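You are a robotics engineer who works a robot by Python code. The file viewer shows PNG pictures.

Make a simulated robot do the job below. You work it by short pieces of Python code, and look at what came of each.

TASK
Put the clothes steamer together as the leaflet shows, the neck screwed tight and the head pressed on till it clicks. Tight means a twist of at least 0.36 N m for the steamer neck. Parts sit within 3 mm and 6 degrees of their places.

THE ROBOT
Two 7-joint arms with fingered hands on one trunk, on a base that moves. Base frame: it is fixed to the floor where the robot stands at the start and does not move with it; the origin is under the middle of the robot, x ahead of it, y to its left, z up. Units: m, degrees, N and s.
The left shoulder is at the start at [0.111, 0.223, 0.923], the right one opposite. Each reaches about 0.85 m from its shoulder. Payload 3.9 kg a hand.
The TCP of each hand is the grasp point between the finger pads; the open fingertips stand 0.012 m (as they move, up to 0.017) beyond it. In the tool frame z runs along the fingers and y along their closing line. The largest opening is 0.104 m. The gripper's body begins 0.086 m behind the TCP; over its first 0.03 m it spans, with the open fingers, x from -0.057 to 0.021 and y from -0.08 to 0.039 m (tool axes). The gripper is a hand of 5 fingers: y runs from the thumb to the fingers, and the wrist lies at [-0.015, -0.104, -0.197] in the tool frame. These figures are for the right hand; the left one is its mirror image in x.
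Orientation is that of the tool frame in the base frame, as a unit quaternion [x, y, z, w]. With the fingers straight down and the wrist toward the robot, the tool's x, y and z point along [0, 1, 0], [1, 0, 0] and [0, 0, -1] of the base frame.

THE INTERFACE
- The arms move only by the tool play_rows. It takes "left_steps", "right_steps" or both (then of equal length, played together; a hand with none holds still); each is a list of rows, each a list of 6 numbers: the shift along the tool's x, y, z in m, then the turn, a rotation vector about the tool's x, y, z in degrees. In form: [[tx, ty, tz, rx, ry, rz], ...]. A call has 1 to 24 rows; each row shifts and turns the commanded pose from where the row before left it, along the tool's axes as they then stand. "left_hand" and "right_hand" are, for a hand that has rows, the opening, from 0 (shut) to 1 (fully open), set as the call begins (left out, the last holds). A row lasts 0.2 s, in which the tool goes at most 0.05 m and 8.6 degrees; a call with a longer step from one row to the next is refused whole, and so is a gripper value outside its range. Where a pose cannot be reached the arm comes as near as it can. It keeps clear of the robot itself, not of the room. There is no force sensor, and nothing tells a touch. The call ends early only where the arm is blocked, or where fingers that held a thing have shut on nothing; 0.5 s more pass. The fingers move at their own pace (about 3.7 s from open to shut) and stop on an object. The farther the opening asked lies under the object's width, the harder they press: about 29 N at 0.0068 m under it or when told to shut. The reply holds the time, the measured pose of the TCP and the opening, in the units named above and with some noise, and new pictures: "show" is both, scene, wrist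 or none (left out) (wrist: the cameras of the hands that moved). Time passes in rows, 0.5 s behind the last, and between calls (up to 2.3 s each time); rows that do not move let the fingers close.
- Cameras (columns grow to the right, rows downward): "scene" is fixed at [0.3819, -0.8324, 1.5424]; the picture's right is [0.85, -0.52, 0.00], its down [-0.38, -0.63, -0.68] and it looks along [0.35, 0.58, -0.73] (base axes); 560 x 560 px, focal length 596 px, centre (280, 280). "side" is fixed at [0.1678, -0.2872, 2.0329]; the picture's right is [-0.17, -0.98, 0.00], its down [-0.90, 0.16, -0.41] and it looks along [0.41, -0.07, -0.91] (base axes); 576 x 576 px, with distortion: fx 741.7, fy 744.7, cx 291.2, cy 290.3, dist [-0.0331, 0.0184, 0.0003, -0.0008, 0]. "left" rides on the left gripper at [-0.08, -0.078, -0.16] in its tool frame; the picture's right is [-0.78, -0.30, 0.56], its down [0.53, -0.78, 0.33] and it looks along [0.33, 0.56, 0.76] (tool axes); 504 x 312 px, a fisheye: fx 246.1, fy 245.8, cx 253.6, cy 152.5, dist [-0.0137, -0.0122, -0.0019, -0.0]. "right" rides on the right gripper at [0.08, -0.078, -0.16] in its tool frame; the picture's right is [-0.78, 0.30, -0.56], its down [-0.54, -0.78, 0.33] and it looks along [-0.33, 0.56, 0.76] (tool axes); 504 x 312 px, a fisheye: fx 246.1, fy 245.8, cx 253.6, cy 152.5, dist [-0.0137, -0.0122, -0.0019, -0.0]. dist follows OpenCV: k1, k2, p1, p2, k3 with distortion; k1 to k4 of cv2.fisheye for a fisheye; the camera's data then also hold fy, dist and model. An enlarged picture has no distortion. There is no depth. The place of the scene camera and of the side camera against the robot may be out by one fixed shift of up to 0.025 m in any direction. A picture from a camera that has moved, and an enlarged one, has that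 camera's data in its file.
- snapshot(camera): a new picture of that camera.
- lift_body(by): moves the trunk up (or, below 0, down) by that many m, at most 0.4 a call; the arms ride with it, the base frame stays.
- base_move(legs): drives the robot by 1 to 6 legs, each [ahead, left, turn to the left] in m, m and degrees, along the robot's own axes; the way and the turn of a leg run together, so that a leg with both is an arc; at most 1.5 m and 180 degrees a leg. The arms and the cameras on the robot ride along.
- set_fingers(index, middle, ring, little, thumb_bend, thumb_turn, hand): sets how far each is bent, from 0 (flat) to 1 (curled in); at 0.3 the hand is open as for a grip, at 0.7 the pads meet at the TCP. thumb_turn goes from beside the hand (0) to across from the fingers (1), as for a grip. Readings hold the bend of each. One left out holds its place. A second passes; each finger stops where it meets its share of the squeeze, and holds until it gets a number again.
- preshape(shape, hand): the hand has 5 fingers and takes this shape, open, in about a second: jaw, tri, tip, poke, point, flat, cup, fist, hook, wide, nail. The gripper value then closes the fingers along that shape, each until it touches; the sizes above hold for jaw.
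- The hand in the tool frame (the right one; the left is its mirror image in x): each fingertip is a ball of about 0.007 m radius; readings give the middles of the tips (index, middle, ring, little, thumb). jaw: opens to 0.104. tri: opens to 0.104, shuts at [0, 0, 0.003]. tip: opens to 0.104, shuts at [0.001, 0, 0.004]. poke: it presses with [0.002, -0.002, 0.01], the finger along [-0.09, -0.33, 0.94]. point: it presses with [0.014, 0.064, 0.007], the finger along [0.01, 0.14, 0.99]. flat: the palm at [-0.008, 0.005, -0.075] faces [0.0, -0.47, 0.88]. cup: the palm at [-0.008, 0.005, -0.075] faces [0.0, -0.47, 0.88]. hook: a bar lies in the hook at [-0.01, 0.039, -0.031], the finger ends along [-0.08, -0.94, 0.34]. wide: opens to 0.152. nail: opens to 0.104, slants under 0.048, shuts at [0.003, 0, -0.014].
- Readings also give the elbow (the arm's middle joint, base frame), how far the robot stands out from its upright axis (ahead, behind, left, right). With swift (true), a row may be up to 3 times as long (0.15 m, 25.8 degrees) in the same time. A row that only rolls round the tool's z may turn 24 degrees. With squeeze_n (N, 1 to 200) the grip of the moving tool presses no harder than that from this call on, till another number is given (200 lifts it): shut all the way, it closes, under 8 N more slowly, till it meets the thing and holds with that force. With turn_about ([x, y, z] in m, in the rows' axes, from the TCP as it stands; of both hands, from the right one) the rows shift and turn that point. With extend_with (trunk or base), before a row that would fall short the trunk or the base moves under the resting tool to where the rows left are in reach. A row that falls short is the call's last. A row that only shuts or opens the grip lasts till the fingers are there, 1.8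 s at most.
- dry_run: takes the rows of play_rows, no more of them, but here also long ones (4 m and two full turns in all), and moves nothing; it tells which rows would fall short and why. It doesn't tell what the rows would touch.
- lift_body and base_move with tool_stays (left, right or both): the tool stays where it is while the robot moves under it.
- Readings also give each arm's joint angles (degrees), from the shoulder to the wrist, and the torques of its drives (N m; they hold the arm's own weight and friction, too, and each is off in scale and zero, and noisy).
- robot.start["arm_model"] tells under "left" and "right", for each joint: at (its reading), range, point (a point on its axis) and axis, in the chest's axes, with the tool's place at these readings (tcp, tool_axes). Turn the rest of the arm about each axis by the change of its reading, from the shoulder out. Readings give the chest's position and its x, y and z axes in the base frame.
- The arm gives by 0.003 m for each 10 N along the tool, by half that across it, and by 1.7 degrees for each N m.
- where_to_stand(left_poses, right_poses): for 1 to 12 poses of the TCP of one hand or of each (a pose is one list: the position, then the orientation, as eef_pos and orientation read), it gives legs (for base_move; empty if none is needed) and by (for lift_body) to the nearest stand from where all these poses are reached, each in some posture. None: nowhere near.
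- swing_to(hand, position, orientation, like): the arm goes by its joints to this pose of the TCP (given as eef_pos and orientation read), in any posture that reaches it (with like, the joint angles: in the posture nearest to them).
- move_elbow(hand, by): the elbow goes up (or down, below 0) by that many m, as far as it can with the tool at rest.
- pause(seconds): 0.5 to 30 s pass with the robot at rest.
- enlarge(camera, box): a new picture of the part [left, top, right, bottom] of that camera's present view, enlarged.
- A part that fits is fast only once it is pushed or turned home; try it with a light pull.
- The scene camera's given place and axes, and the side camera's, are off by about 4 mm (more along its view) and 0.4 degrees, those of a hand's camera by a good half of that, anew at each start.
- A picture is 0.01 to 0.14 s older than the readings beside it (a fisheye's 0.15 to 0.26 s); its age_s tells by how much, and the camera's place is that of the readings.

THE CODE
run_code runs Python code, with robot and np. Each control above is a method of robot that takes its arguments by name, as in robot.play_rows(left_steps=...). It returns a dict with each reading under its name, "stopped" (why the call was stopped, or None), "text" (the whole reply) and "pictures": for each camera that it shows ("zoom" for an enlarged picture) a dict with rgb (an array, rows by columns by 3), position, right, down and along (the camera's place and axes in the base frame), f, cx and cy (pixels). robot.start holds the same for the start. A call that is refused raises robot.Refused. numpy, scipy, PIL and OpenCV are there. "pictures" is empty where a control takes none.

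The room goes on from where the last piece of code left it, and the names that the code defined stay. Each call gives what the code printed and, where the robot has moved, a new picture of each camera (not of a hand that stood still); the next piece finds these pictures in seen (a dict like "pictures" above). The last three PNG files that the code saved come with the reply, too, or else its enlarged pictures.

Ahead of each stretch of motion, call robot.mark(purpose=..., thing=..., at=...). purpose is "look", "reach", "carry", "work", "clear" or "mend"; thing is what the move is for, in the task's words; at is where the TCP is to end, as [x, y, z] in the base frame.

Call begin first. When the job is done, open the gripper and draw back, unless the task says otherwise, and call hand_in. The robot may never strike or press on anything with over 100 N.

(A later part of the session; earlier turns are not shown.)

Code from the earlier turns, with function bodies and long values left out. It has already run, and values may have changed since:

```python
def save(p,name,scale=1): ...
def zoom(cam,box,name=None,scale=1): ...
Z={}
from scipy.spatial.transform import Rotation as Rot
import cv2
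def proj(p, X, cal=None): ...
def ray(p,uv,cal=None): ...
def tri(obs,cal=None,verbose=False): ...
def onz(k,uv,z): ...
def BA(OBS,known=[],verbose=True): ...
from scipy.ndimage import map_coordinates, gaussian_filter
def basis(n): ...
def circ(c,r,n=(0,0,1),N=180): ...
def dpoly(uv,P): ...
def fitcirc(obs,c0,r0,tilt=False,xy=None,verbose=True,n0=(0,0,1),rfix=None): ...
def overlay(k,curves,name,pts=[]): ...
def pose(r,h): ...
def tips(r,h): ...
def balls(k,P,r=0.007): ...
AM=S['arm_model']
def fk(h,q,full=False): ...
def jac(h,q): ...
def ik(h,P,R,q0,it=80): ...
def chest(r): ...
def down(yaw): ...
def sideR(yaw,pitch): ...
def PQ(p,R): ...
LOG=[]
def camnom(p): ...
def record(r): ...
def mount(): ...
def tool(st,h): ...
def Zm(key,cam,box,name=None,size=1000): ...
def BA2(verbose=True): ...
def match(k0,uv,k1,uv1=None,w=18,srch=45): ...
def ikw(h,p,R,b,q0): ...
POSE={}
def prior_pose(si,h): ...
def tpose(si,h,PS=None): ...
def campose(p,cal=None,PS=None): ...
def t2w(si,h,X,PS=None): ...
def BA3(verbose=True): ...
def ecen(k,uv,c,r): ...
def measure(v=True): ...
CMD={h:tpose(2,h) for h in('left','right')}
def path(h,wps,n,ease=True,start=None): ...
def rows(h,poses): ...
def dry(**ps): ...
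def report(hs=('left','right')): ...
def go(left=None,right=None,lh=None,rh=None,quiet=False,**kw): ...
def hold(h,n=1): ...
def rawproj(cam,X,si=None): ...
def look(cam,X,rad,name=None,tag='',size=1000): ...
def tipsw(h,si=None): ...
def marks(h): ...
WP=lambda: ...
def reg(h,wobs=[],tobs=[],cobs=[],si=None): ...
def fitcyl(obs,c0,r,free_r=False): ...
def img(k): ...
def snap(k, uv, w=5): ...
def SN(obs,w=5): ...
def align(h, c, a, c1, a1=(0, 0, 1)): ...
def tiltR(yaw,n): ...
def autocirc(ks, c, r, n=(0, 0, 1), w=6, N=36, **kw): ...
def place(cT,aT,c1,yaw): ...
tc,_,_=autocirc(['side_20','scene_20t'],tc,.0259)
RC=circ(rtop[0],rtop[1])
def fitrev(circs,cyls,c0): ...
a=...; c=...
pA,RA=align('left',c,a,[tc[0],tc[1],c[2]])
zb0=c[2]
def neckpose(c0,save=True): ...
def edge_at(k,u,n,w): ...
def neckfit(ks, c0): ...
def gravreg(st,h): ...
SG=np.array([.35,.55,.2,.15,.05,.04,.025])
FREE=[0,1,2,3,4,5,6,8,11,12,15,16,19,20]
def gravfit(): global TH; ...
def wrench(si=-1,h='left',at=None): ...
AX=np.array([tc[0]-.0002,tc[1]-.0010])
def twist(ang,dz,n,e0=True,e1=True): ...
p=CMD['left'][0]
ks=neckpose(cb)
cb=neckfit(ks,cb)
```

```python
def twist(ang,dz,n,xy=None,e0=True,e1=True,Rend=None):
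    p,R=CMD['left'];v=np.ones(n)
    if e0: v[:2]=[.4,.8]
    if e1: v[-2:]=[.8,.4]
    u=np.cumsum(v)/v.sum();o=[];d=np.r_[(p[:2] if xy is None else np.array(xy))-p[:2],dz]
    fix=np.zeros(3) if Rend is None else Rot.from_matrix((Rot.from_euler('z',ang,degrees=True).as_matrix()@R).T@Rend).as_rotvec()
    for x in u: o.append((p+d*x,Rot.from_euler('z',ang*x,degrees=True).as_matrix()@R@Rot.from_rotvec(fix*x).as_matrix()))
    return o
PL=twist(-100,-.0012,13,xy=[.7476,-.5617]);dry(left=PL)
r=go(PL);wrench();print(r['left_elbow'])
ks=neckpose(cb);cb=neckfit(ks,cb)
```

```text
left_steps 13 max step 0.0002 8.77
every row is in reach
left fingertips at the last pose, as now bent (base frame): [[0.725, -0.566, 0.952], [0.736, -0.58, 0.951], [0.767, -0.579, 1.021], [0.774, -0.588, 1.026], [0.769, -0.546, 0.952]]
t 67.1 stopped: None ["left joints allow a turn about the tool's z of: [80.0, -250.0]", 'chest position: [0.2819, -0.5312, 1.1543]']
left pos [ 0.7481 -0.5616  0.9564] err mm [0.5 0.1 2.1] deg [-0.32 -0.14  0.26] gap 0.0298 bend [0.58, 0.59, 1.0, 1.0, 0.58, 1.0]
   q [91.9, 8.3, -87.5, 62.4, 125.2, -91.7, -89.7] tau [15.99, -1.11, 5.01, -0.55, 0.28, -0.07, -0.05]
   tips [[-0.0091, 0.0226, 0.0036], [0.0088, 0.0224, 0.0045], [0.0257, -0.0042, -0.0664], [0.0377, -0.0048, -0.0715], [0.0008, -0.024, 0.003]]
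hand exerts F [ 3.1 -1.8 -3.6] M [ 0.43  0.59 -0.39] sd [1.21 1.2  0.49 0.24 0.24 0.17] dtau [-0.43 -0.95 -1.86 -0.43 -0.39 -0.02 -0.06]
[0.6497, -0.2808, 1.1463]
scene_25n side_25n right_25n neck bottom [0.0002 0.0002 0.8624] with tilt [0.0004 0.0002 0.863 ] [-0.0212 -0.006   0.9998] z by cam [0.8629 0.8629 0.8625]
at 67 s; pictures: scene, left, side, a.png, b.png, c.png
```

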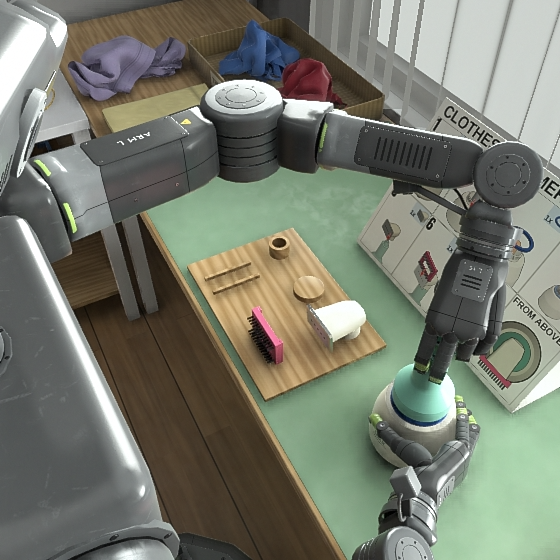

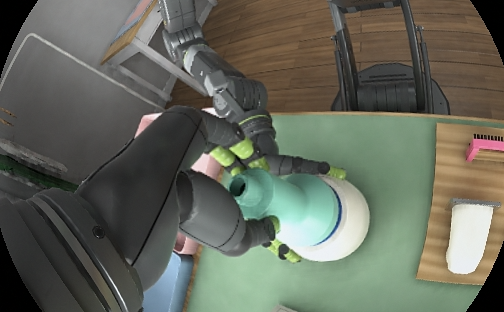

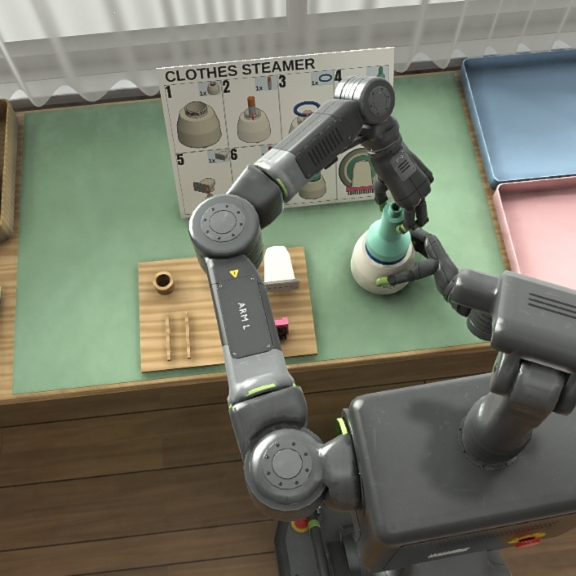

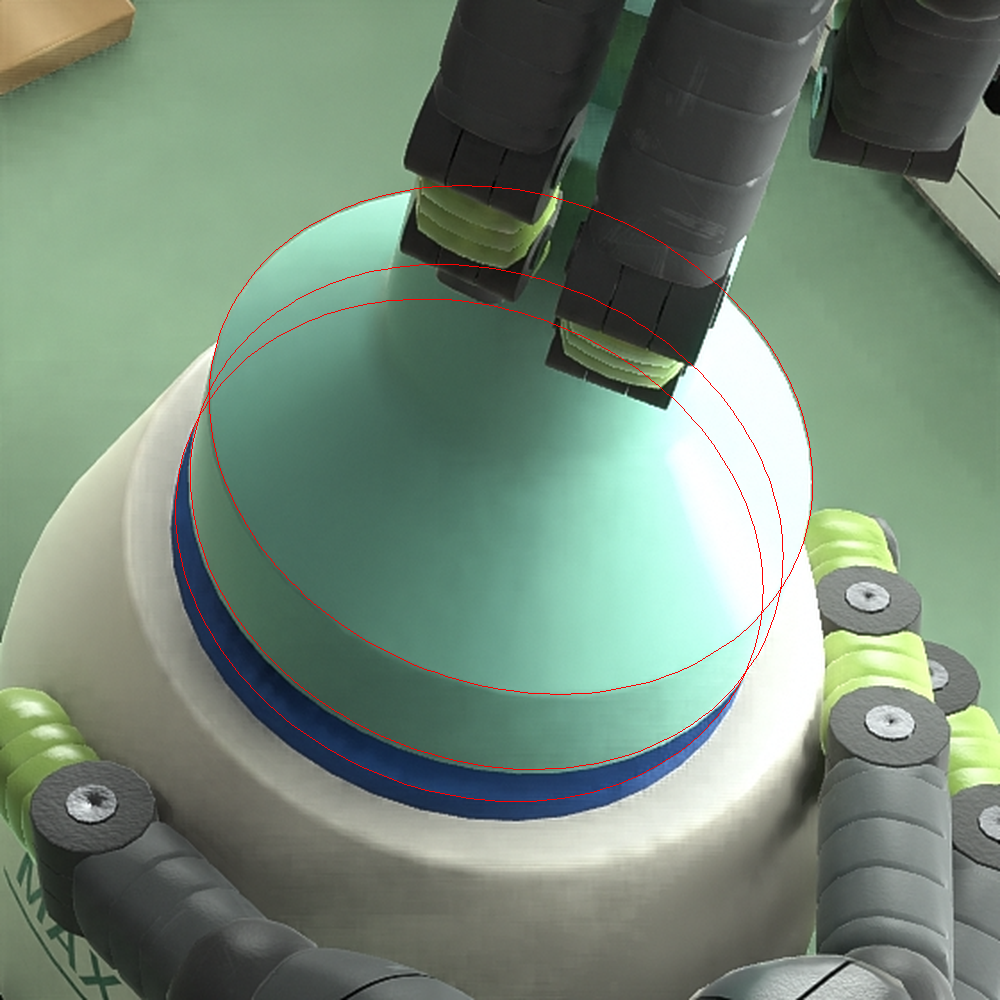

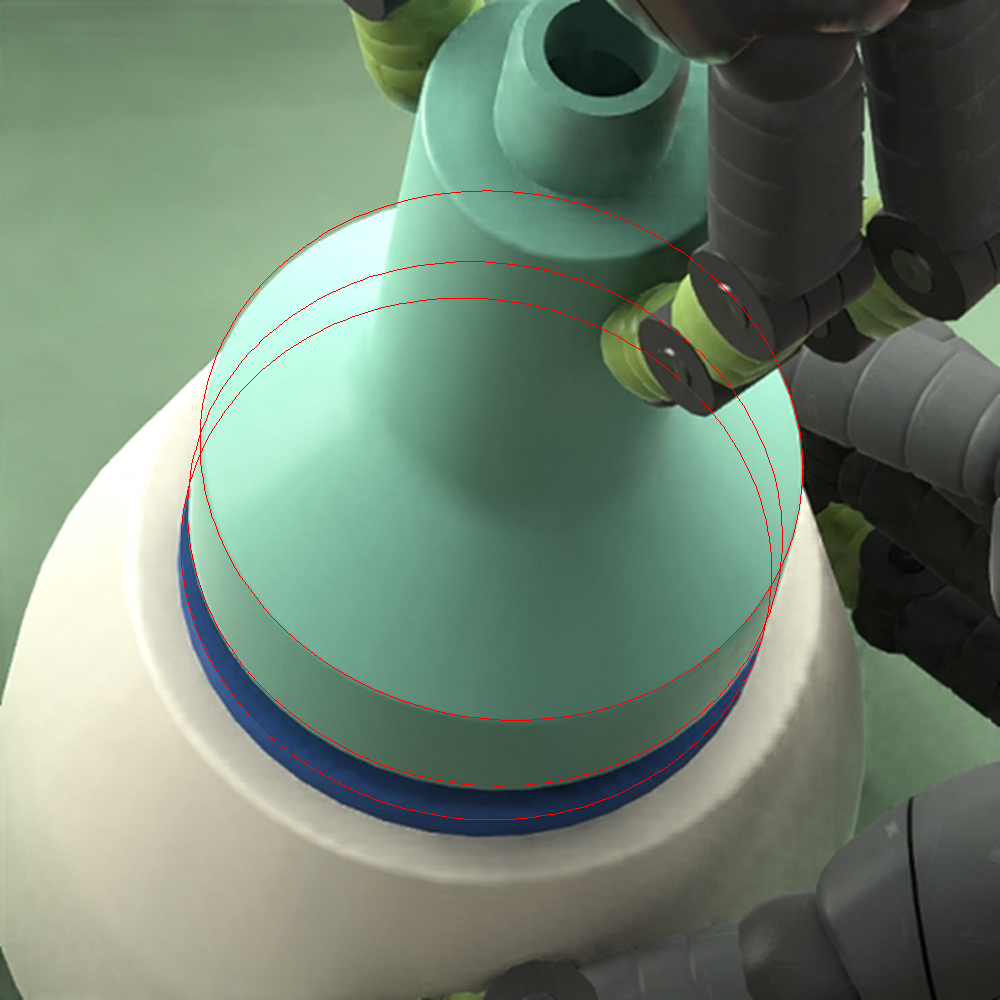

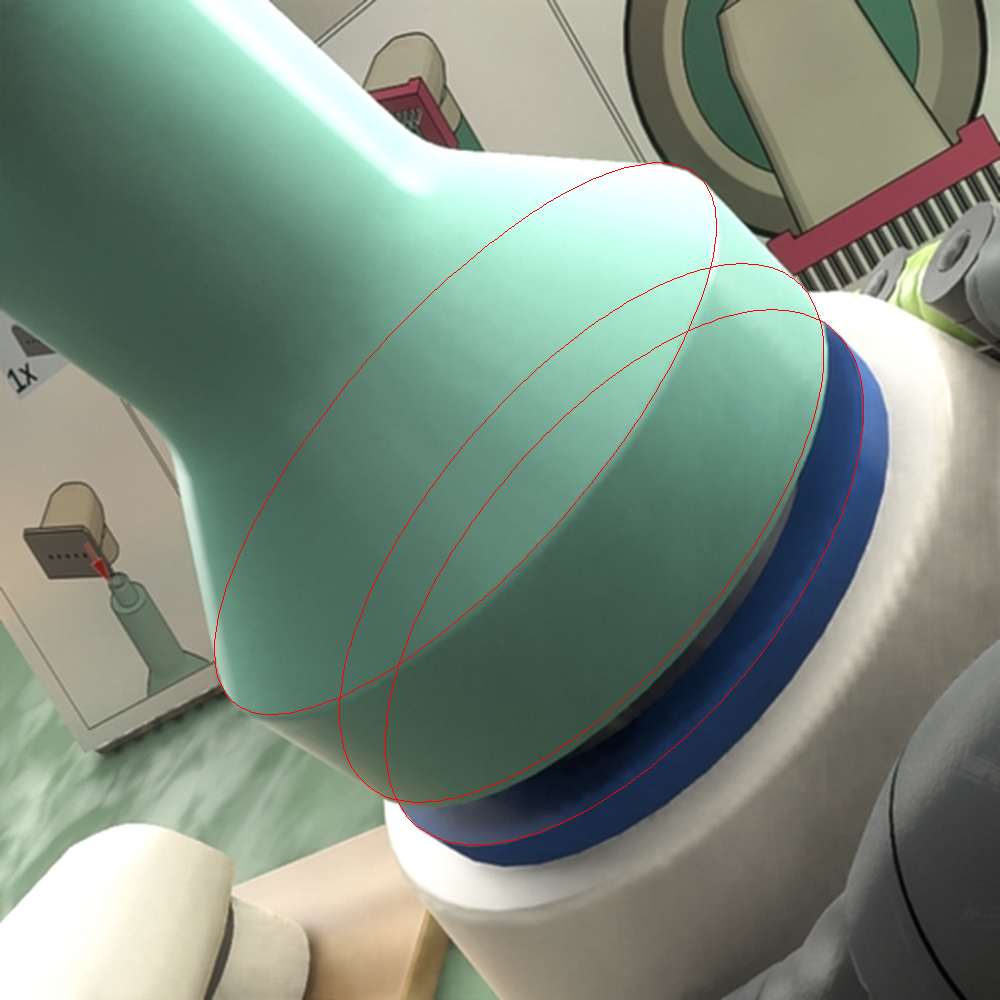

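```python
XY=np.array([.7475,-.5619])
def rewind(y1,zb,n=14):
    r=go(hold('left',1),lh=0.55,quiet=True);FREE.append(len(LOG)-1)
    p,R=CMD['left'];y0=np.degrees(np.arctan2(R[1,1],R[0,1]))
    PL=twist(y1-y0,zb+.0925-p[2],n,xy=XY,Rend=down(y1))
    try: r=go(PL)
    except robot.Refused as e: print('refused',e);r=go(PL,swift=True)
    FREE.append(len(LOG)-1);gravfit();return r
r=rewind(45,.8627)
wrench(25)
ks=neckpose(cb,False);cb=neckfit(ks,cb)
k=look('left',CMD['left'][0],.06);overlay(k,balls(k,tipsw('left'))+[circ(cb+[0,0,.1052],.02)],'a.png')
```

```text
t 72.1 stopped: None ["left joints allow a turn about the tool's z of: [270.0, -60.0]", 'chest position: [0.2824, -0.5319, 1.1562]']
left pos [ 0.7491 -0.561   0.9569] err mm [1.6 0.9 1.7] deg [-0.03 -0.13  0.17] gap 0.0577 bend [0.48, 0.48, 0.95, 0.96, 0.48, 1.0]
   q [109.3, -1.1, -106.9, 92.5, 80.0, -99.2, 135.9] tau [14.51, 1.62, 5.91, -1.8, -0.69, -0.18, 0.0]
   tips [[-0.008, 0.0364, 0.0038], [0.0089, 0.0363, 0.0044], [0.0259, -0.0072, -0.0549], [0.0362, -0.0078, -0.0622], [-0.0001, -0.0371, 0.0036]]
grav res [0.4244 0.6128 0.1641 0.127  0.0649 0.0289 0.0172]
hand exerts F [ 3.3 -1.4 -3.5] M [ 0.57  0.52 -0.46] sd [1.21 1.2  0.49 0.24 0.24 0.17] dtau [-0.89 -0.93 -1.66 -0.44 -0.61 -0.2  -0.06]
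scene_27n side_27n right_27n neck bottom [0.0003 0.0002 0.8623] with tilt [0.0005 0.0002 0.8632] [-0.0367 -0.0068  0.9993] z by cam [0.8629 0.863  0.8624]
left_27
at 72 s; pictures: scene, left, side, a.png
```

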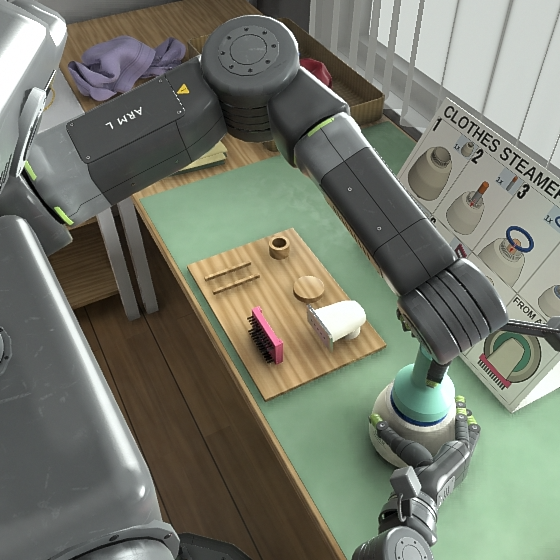

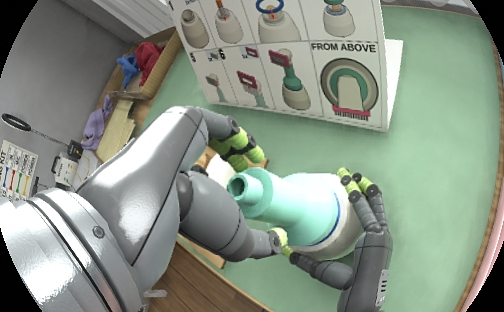

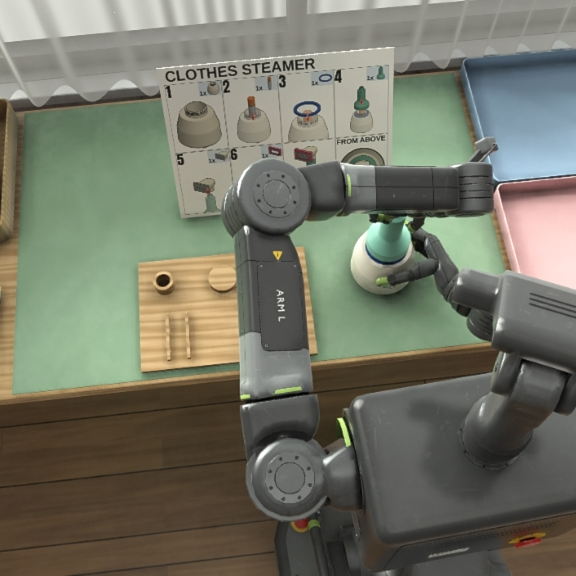

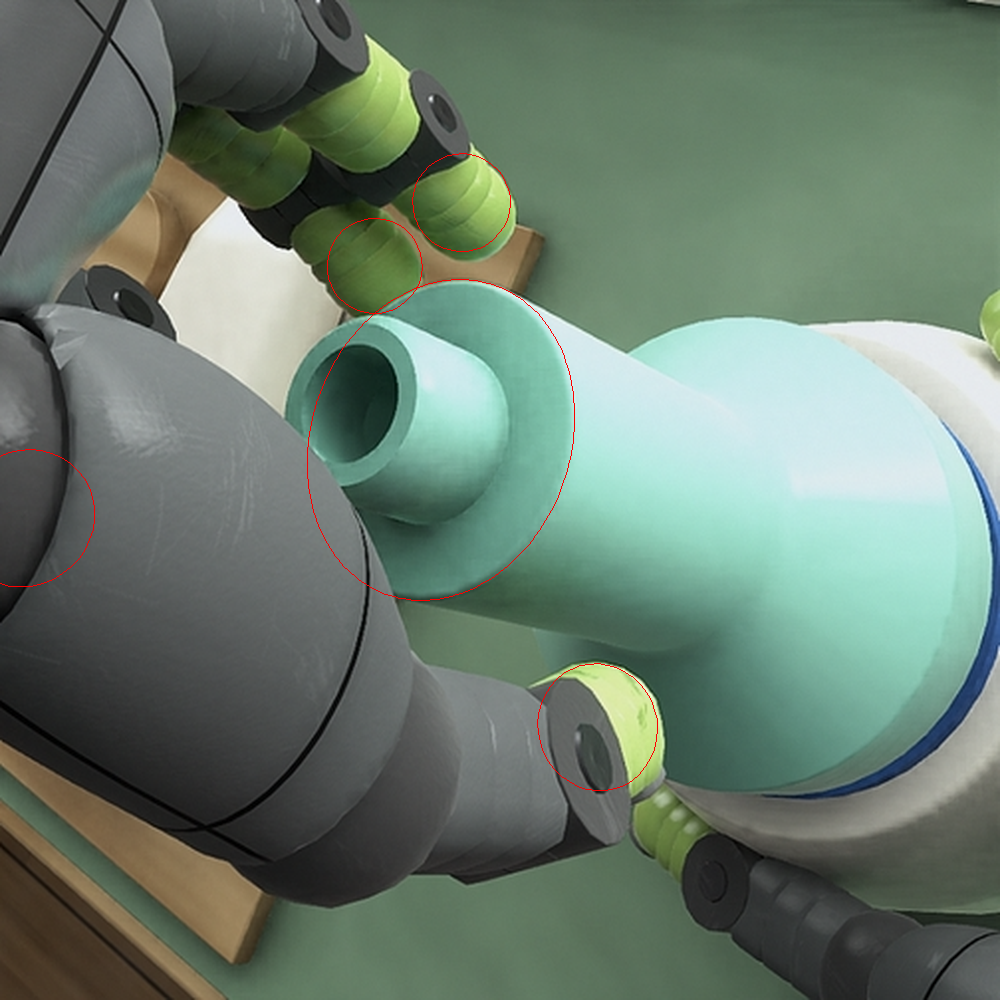

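```python
def defl(i,j,h='left'):
    (p,R),(q,Q)=prior_pose(i,h),prior_pose(j,h);d=np.degrees(Rot.from_matrix(R@Q.T).as_rotvec())
    print(h,i,j,'turn deg',np.round(d,2),'=> N m',np.round(-d/1.7,2),'dtau',np.round(np.array(LOG[i][h+'_joint torques'])-LOG[j][h+'_joint torques'],2))
defl(25,26);defl(25,26,'right');defl(21,20);defl(21,20,'right');defl(27,26,'right')
r=go(hold('left',1),lh=0.0,squeeze_n=20,quiet=True)
r=go(twist(-190,-.0017,20));wrench()
ks=neckpose(cb);cb=neckfit(ks,cb-[0,0,.0015])
```

```text
left 25 26 turn deg [-0.34 -0.    0.06] => N m [ 0.2   0.   -0.04] dtau [-1.6  -0.07 -1.55 -0.3  -0.66 -0.2  -0.07]
right 25 26 turn deg [-0.05 -0.1   0.18] => N m [ 0.03  0.06 -0.1 ] dtau [-0.38  0.67  0.4   0.11  0.07 -0.08  0.05]
left 21 20 turn deg [-0.05 -0.    0.06] => N m [ 0.03  0.   -0.03] dtau [ 0.55  0.35  0.25  0.2  -0.05  0.06  0.  ]
right 21 20 turn deg [-0.15 -0.08 -0.01] => N m [0.09 0.05 0.01] dtau [-0.6  -0.12  0.27 -0.18 -0.1  -0.14  0.04]
right 27 26 turn deg [ 0.15 -0.05  0.12] => N m [-0.09  0.03 -0.07] dtau [ 0.09  0.67 -0.11 -0.16  0.11  0.05  0.02]
t 78.3 stopped: None ["left joints allow a turn about the tool's z of: [80.0, -250.0]", 'chest position: [0.2834, -0.5338, 1.1543]']
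left pos [ 0.7488 -0.5609  0.9549] err mm [1.3 1.  1.4] deg [-0.27  0.01  0.03] gap 0.0313 bend [0.58, 0.58, 1.0, 1.0, 0.56, 1.0]
   q [92.3, 8.7, -88.2, 63.0, 125.7, -91.1, -90.1] tau [17.43, 0.18, 6.76, -0.49, 0.75, -0.08, 0.01]
   tips [[-0.009, 0.0211, 0.0045], [0.009, 0.0235, 0.004], [0.0246, -0.005, -0.0651], [0.0376, -0.0052, -0.0699], [-0.0013, -0.0254, 0.0026]]
hand exerts F [1.3 0.7 1. ] M [ 0.12  0.14 -0.12] sd [1.2  1.2  0.49 0.24 0.24 0.17] dtau [ 0.57  0.33  0.07 -0.33 -0.14 -0.21 -0.  ]
scene_29n side_29n right_29n neck bottom [0.0002 0.0002 0.861 ] with tilt [0.0003 0.0001 0.8614] [-0.0168 -0.0006  0.9999] z by cam [0.8615 0.8614 0.8612]
at 78 s; pictures: scene, left, side, a.png, b.png, c.png
```

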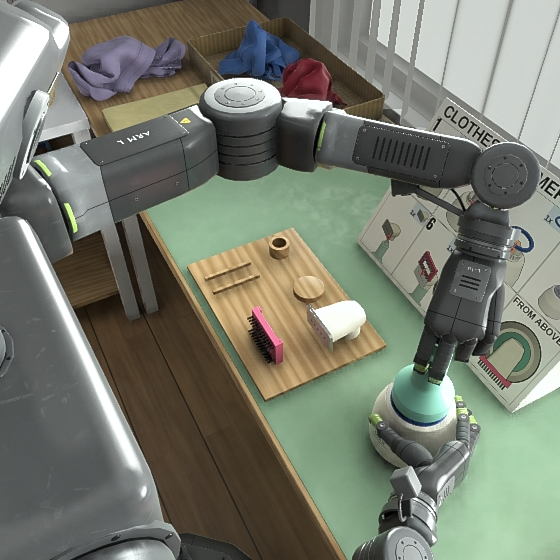

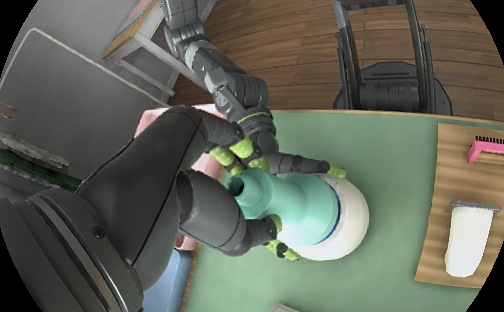

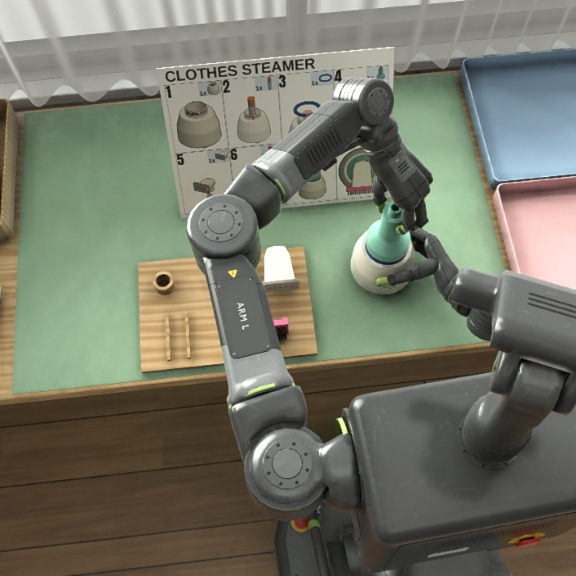

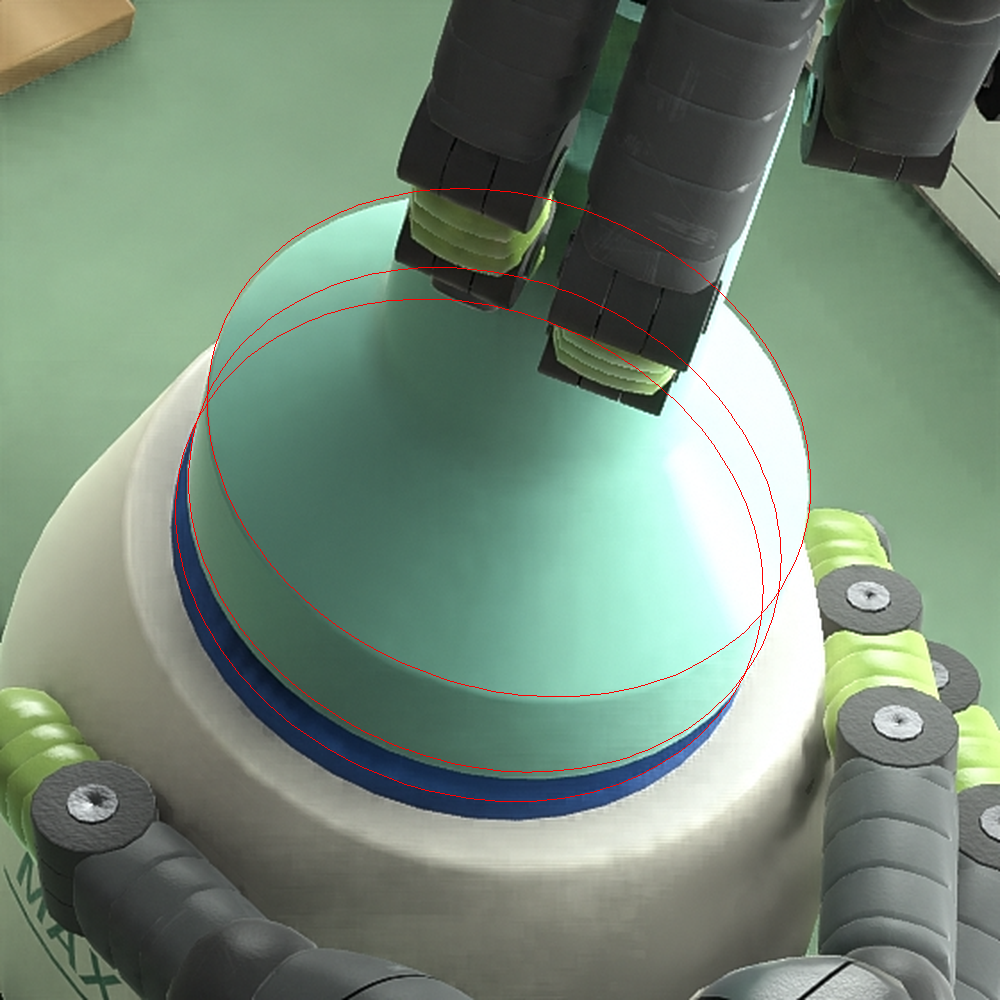

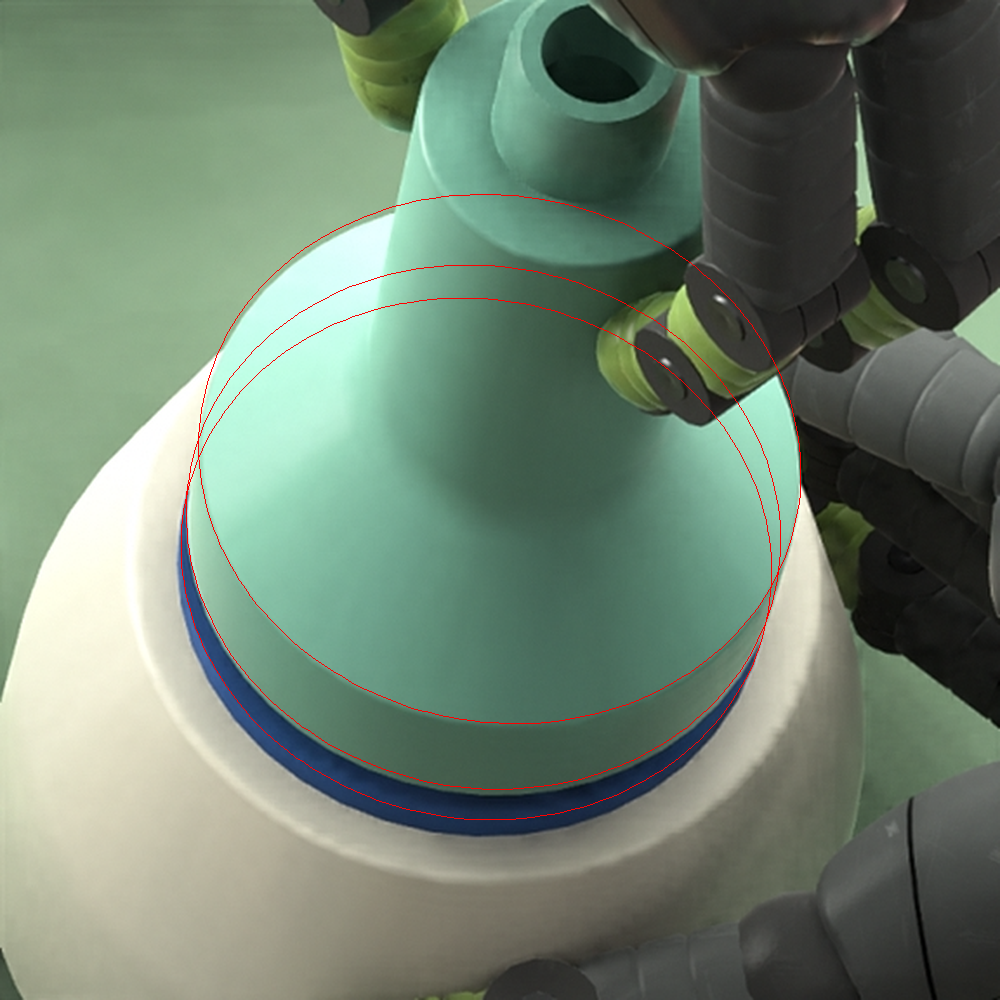

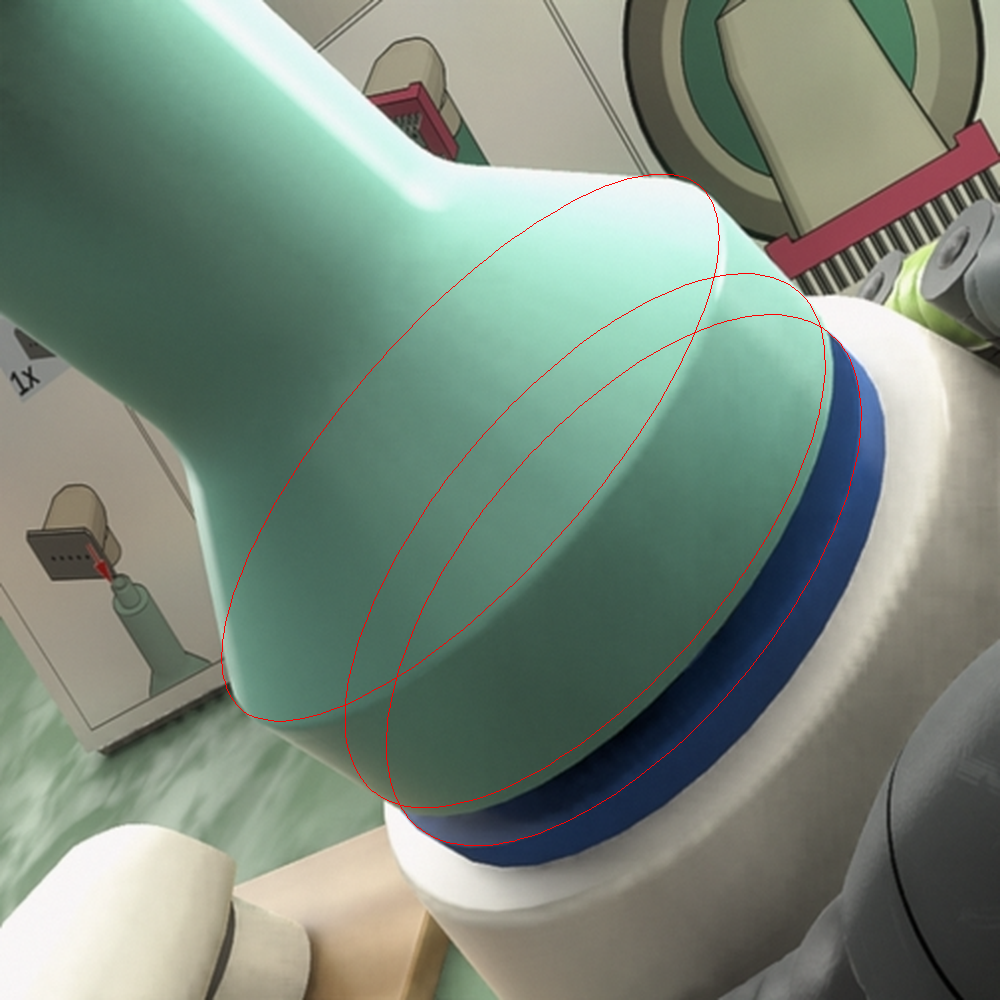

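```python
XY=np.array([.7471,-.5620])
r=rewind(45,.8613-.001,12)
r=go(hold('left',1),lh=0.0,squeeze_n=20,quiet=True)
r=go(twist(-190,-.0017,17));wrench()
ks=neckpose(cb-[0,0,.0015],False);cb=neckfit(ks,cb-[0,0,.0015]);overlay(ks[2],[],'a.png')
```

```text
t 83.1 stopped: None ["left joints allow a turn about the tool's z of: [270.0, -60.0]", 'chest position: [0.283, -0.5338, 1.1547]']
left pos [ 0.749  -0.5607  0.9534] err mm [1.9 1.3 0.6] deg [-0.18 -0.05  0.17] gap 0.0569 bend [0.48, 0.48, 0.95, 0.96, 0.49, 1.0]
   q [109.9, -1.3, -107.9, 92.6, 80.6, -98.1, 136.1] tau [14.85, 1.82, 6.19, -1.31, -0.53, -0.34, -0.03]
   tips [[-0.009, 0.0366, 0.0038], [0.0094, 0.0362, 0.004], [0.0245, -0.0072, -0.0558], [0.036, -0.0079, -0.0617], [-0.0006, -0.0368, 0.003]]
grav res [0.4171 0.6018 0.1869 0.1674 0.0635 0.0348 0.0196]
t 88.8 stopped: None ["left joints allow a turn about the tool's z of: [80.0, -250.0]", 'chest position: [0.2819, -0.5339, 1.155]']
left pos [ 0.7489 -0.5613  0.9513] err mm [1.8 0.7 0.2] deg [-0.32 -0.22  0.01] gap 0.03 bend [0.58, 0.58, 1.0, 1.0, 0.56, 1.0]
   q [92.4, 8.7, -89.1, 62.9, 126.1, -90.5, -90.7] tau [18.44, 0.81, 6.27, -0.61, 0.32, -0.21, -0.02]
   tips [[-0.0095, 0.022, 0.004], [0.009, 0.0219, 0.0044], [0.0247, -0.0053, -0.0654], [0.0367, -0.0067, -0.0714], [0.0003, -0.0251, 0.0031]]
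hand exerts F [1.4 1.8 1.2] M [ 0.23 -0.17 -0.12] sd [1.2  1.19 0.49 0.24 0.24 0.17] dtau [ 1.58  0.97 -0.47 -0.44 -0.55 -0.32 -0.03]
scene_33n side_33n right_33n neck bottom [0.0003 0.0003 0.8595] with tilt [0.0005 0.0002 0.8599] [-0.0218 -0.0007  0.9998] z by cam [0.8602 0.86   0.8597]
at 89 s; pictures: scene, side, a.png
```

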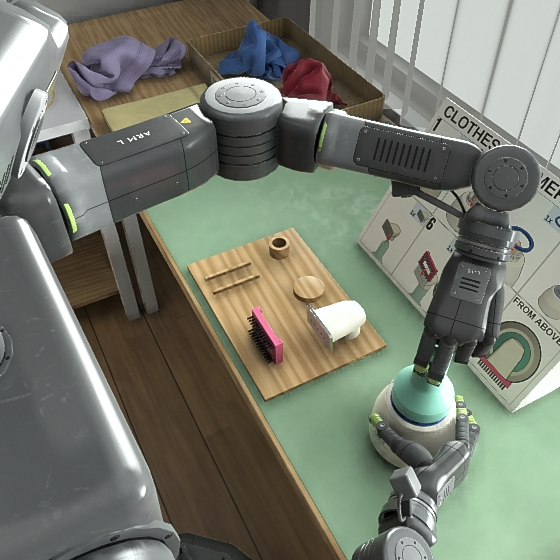

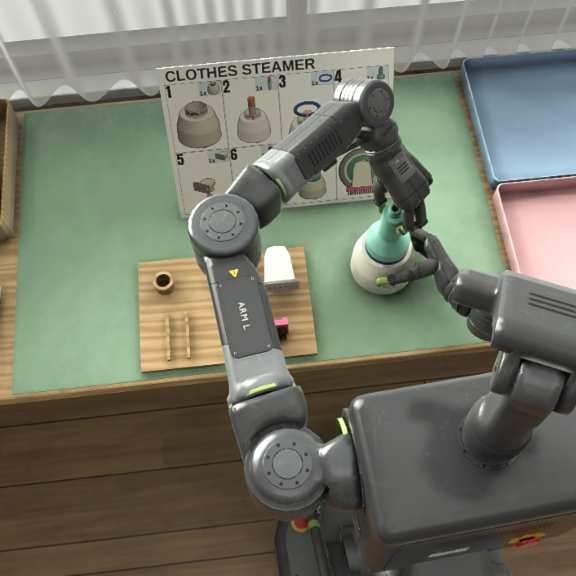

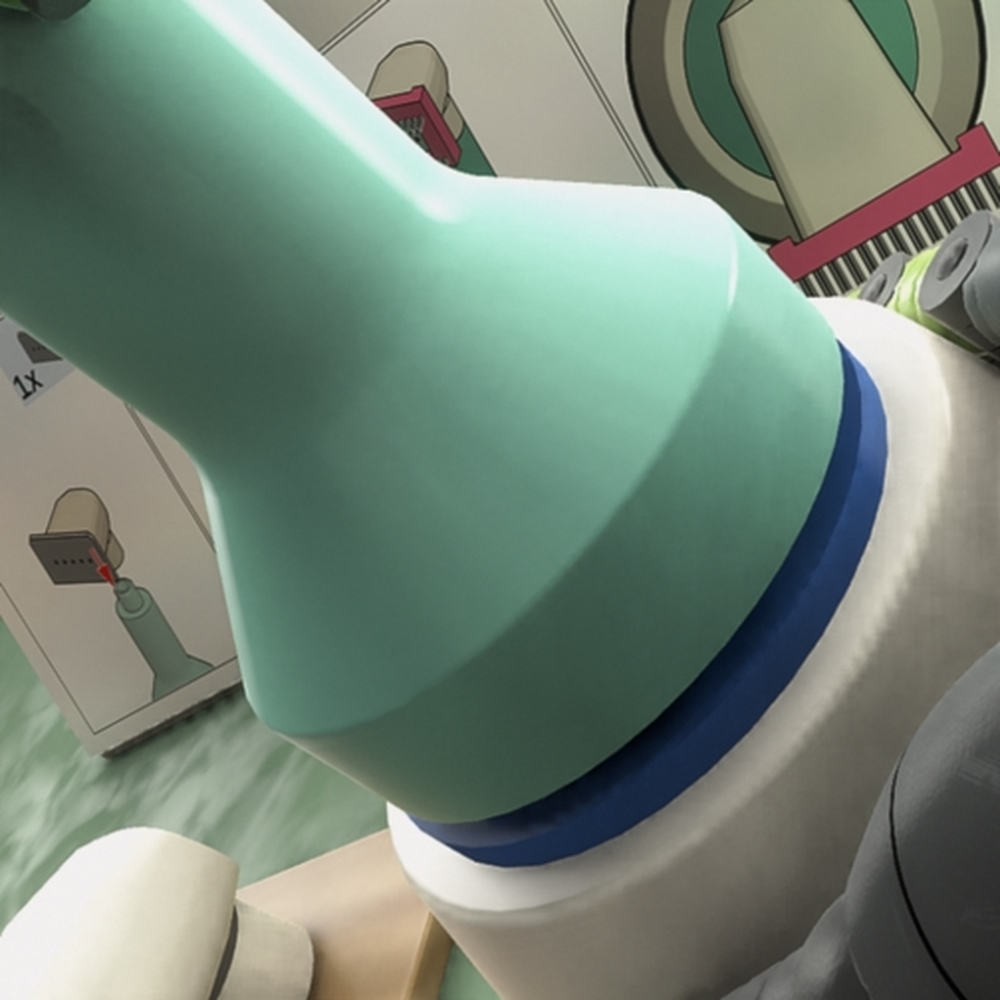

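```python
XY=np.array([.7467,-.5621])
r=rewind(45,.8598-.001,12)
r=go(hold('left',1),lh=0.0,squeeze_n=20,quiet=True)
r=go(twist(-190,-.0019,17));wrench()
ks=neckpose(cb-[0,0,.0015],False);cb=neckfit(ks,cb-[0,0,.0015]);overlay(ks[2],[],'a.png')
```

```text
t 93.5 stopped: None ["left joints allow a turn about the tool's z of: [270.0, -60.0]", 'chest position: [0.2825, -0.5334, 1.1561]']
left pos [ 0.7491 -0.5606  0.9518] err mm [2.4 1.5 0.5] deg [-0.03 -0.12  0.11] gap 0.0564 bend [0.48, 0.47, 0.95, 0.96, 0.48, 1.0]
   q [110.0, -1.5, -108.4, 92.6, 80.7, -97.7, 136.3] tau [14.14, 1.3, 5.72, -1.8, -0.57, -0.3, 0.01]
   tips [[-0.0086, 0.035, 0.0039], [0.0087, 0.0355, 0.0038], [0.0255, -0.0072, -0.055], [0.0363, -0.008, -0.0613], [0.0001, -0.0359, 0.0032]]
grav res [0.4263 0.5949 0.1805 0.1646 0.0604 0.0338 0.0185]
t 99.1 stopped: None ["left joints allow a turn about the tool's z of: [80.0, -250.0]", 'chest position: [0.282, -0.5316, 1.154]']
left pos [ 0.7484 -0.5608  0.9503] err mm [1.7 1.3 0.9] deg [ 0.03  0.09 -0.16] gap 0.0305 bend [0.58, 0.59, 1.0, 1.0, 0.56, 1.0]
   q [92.5, 8.5, -89.4, 62.7, 126.3, -90.6, -90.8] tau [18.24, -0.39, 6.22, -0.22, 0.61, 0.03, 0.05]
   tips [[-0.0092, 0.0217, 0.0035], [0.0095, 0.0225, 0.0043], [0.0254, -0.0039, -0.0665], [0.0369, -0.0066, -0.0708], [0.0, -0.0244, 0.0033]]
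hand exerts F [ 0.4 -0.2  0.7] M [ 0.32 -0.17 -0.06] sd [1.2  1.2  0.49 0.24 0.24 0.17] dtau [ 1.34 -0.16 -0.47 -0.03 -0.27 -0.07  0.04]
scene_37n side_37n right_37n neck bottom [0.0005 0.0005 0.8578] with tilt [0.0007 0.0004 0.8583] [-0.0242 -0.0032  0.9997] z by cam [0.859  0.8586 0.8582]
at 99 s; pictures: scene, side, a.png
```

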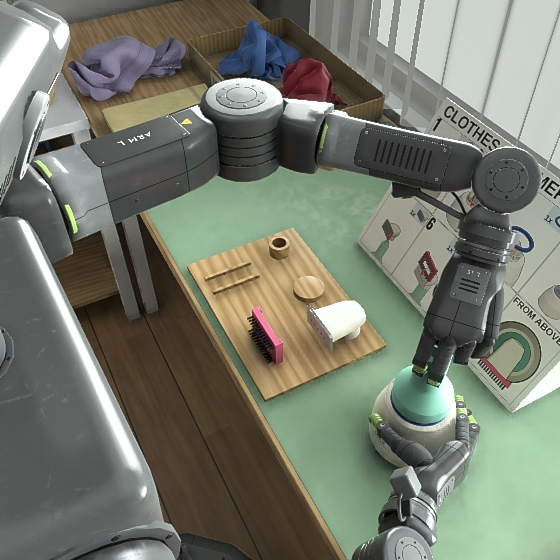

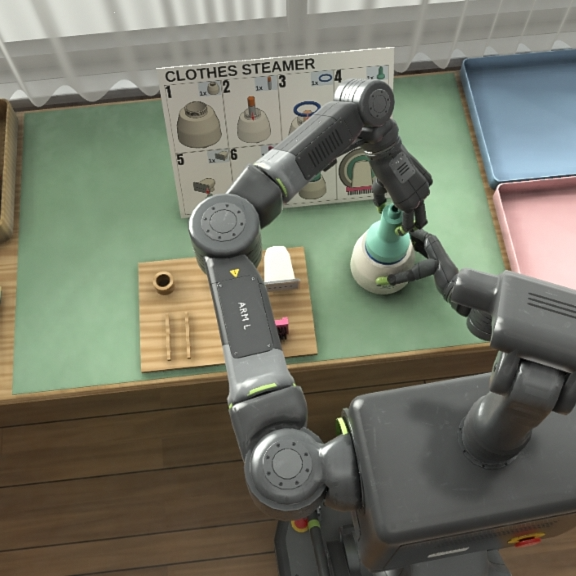

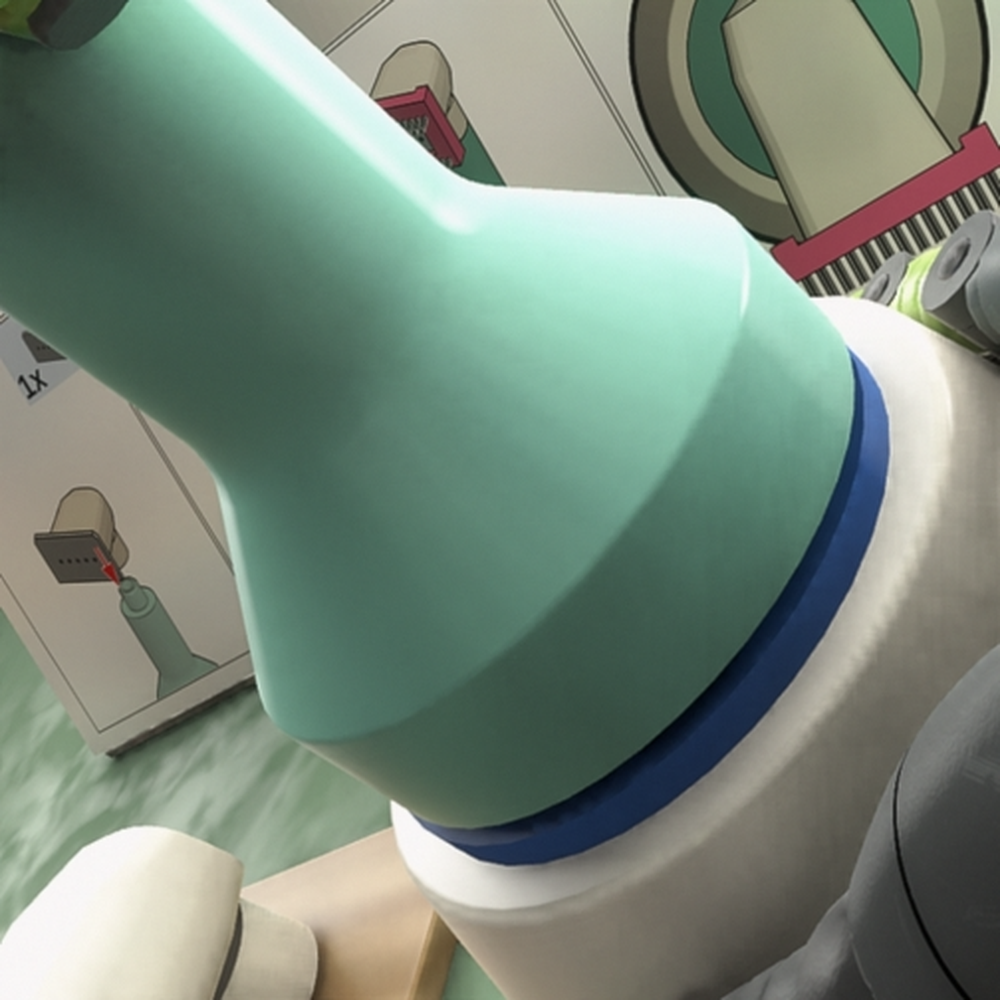

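```python
r=rewind(45,.8582-.001,12)
r=go(hold('left',1),lh=0.0,squeeze_n=20,quiet=True)
r=go(twist(-130,-.0013,13));wrench()
ks=neckpose(cb-[0,0,.001],False);cb=neckfit(ks,cb-[0,0,.001]);overlay(ks[2],[],'a.png')
```

```text
t 103.8 stopped: None ["left joints allow a turn about the tool's z of: [270.0, -60.0]", 'chest position: [0.2819, -0.5318, 1.1535]']
left pos [ 0.7489 -0.5606  0.9508] err mm [2.2 1.5 1.1] deg [-0.1  -0.12  0.12] gap 0.0573 bend [0.48, 0.48, 0.95, 0.96, 0.48, 1.0]
   q [108.6, -1.0, -106.7, 92.7, 79.2, -99.5, 136.1] tau [14.51, 1.41, 6.33, -2.0, -0.54, -0.2, -0.01]
   tips [[-0.0086, 0.0349, 0.0038], [0.009, 0.0349, 0.0051], [0.0253, -0.0079, -0.0546], [0.036, -0.0083, -0.0619], [0.0, -0.0369, 0.0029]]
grav res [0.4053 0.5648 0.1795 0.1765 0.0583 0.0352 0.0186]
t 108.8 stopped: None ["left joints allow a turn about the tool's z of: [140.0, -190.0]", 'chest position: [0.2825, -0.5328, 1.1542]']
left pos [ 0.7486 -0.561   0.9499] err mm [1.9 1.1 1.5] deg [-0.18  0.07 -0.13] gap 0.0291 bend [0.58, 0.58, 1.0, 1.0, 0.57, 1.0]
   q [99.9, 25.8, -100.0, 94.8, 109.6, -47.2, -23.3] tau [15.44, -0.13, 7.44, -0.65, 0.62, 0.13, 0.01]
   tips [[-0.0094, 0.0217, 0.0036], [0.0097, 0.0221, 0.0045], [0.0246, -0.0029, -0.0658], [0.0373, -0.0058, -0.0707], [0.0012, -0.0252, 0.0029]]
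hand exerts F [-0.   1.3  1.3] M [ 0.07  0.47 -0.34] sd [0.84 1.26 0.52 0.24 0.18 0.11] dtau [-0.05  0.08  0.04  0.18  0.32 -0.45 -0.  ]
scene_41n side_41n right_41n neck bottom [0.0009 0.0007 0.8565] with tilt [0.0011 0.0006 0.8571] [-0.0299 -0.0019  0.9996] z by cam [0.8583 0.8577 0.8571]
at 109 s; pictures: scene, left, side, a.png
```

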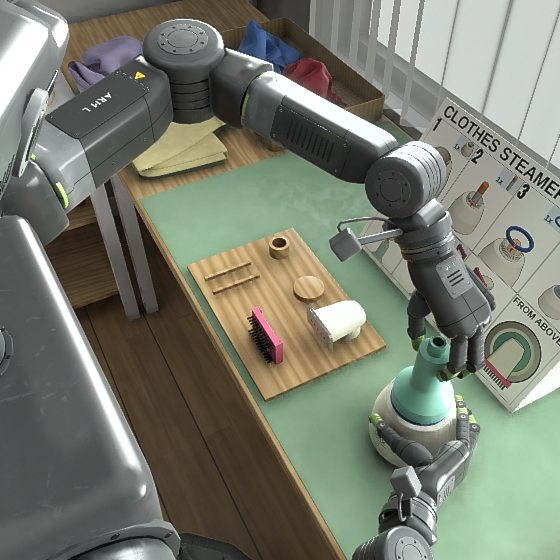

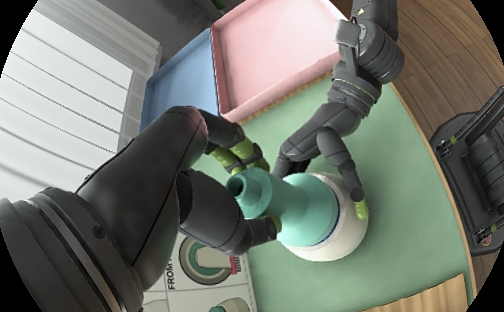

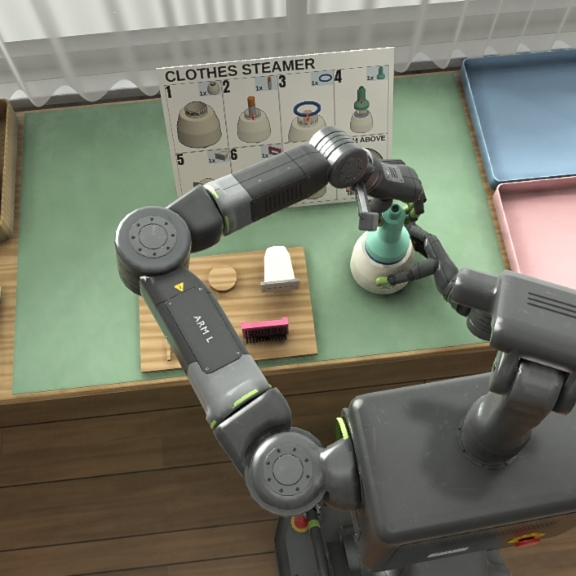

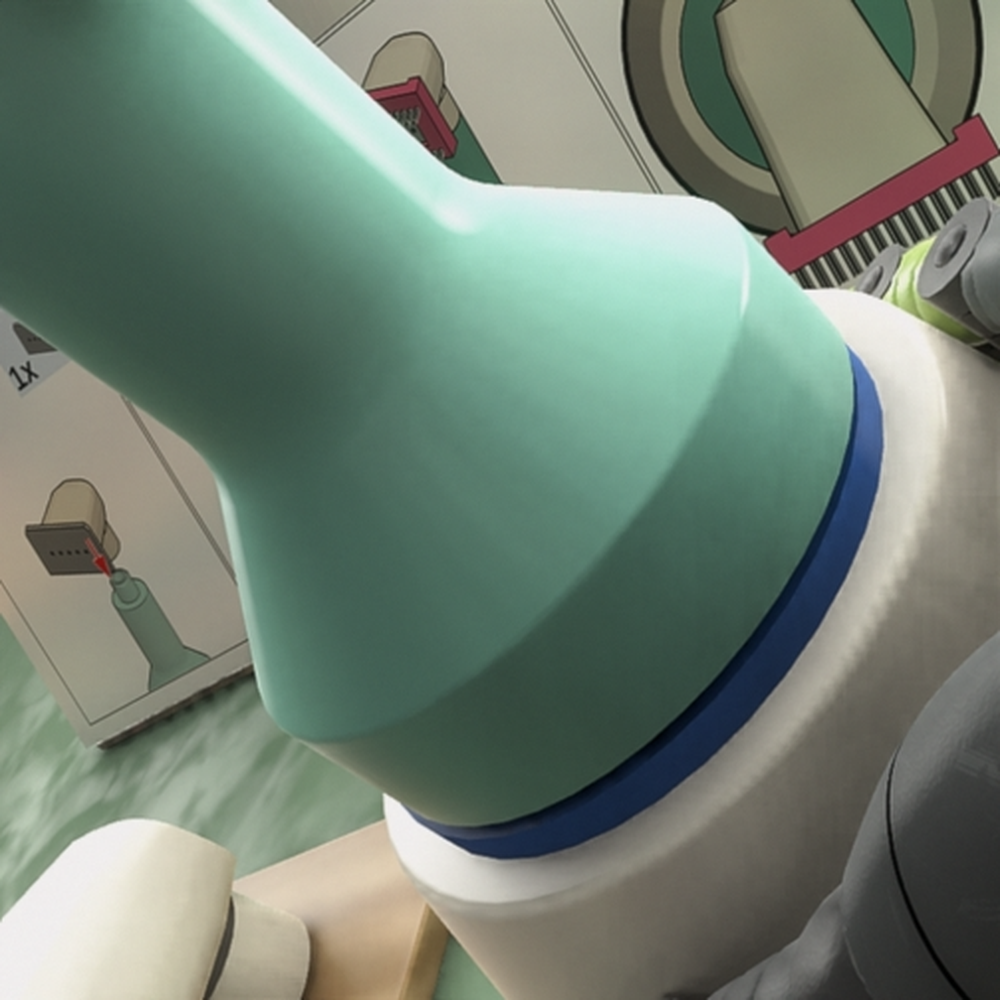

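```python
r=go(twist(-60,-.0008,8));wrench();report(['right'])
ks=neckpose(cb-[0,0,.0005],False);cb=neckfit(ks,cb-[0,0,.0005]);overlay(ks[2],[],'a.png')
```

```text
t 110.8 stopped: None ["left joints allow a turn about the tool's z of: [80.0, -250.0]", 'chest position: [0.2828, -0.5328, 1.1542]']
left pos [ 0.7479 -0.56    0.9493] err mm [1.2 2.1 1.7] deg [-0.02 -0.11 -0.21] gap 0.0291 bend [0.58, 0.58, 1.0, 1.0, 0.56, 1.0]
   q [92.0, 8.5, -88.8, 62.9, 125.5, -90.8, -90.7] tau [18.16, 0.25, 6.32, -0.78, 0.46, 0.01, -0.04]
   tips [[-0.0094, 0.0217, 0.0036], [0.0097, 0.0221, 0.0045], [0.0246, -0.0029, -0.0658], [0.0373, -0.0058, -0.0707], [0.0012, -0.0252, 0.0029]]
hand exerts F [2.6 0.6 0.7] M [ 0.22  0.12 -0.17] sd [1.19 1.2  0.49 0.24 0.24 0.17] dtau [ 1.2   0.52 -0.35 -0.64 -0.43 -0.1  -0.05]
right pos [ 0.7493 -0.5625  0.8232] err mm [ 2.4 -0.8  3.5] deg [ 0.13 -0.31 -0.21] gap 0.1061 bend [0.3, 0.3, 0.29, 0.29, 0.35, 0.97]
   q [13.9, 36.4, -49.5, 109.8, -31.4, -21.5, 145.7] tau [5.67, 3.53, 2.59, 5.56, -0.34, 0.44, -0.1]
   tips [[0.0067, 0.0607, 0.0014], [-0.0104, 0.0592, 0.0032], [-0.0268, 0.0615, 0.0001], [-0.0434, 0.0581, -0.0204], [0.0001, -0.0606, 0.0005]]
scene_42n side_42n right_42n neck bottom [0.0007 0.0006 0.8561] with tilt [0.0011 0.0005 0.8573] [-0.0624 -0.0009  0.998 ] z by cam [0.8577 0.8573 0.8563]
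at 111 s; pictures: scene, right, left, side, a.png
```

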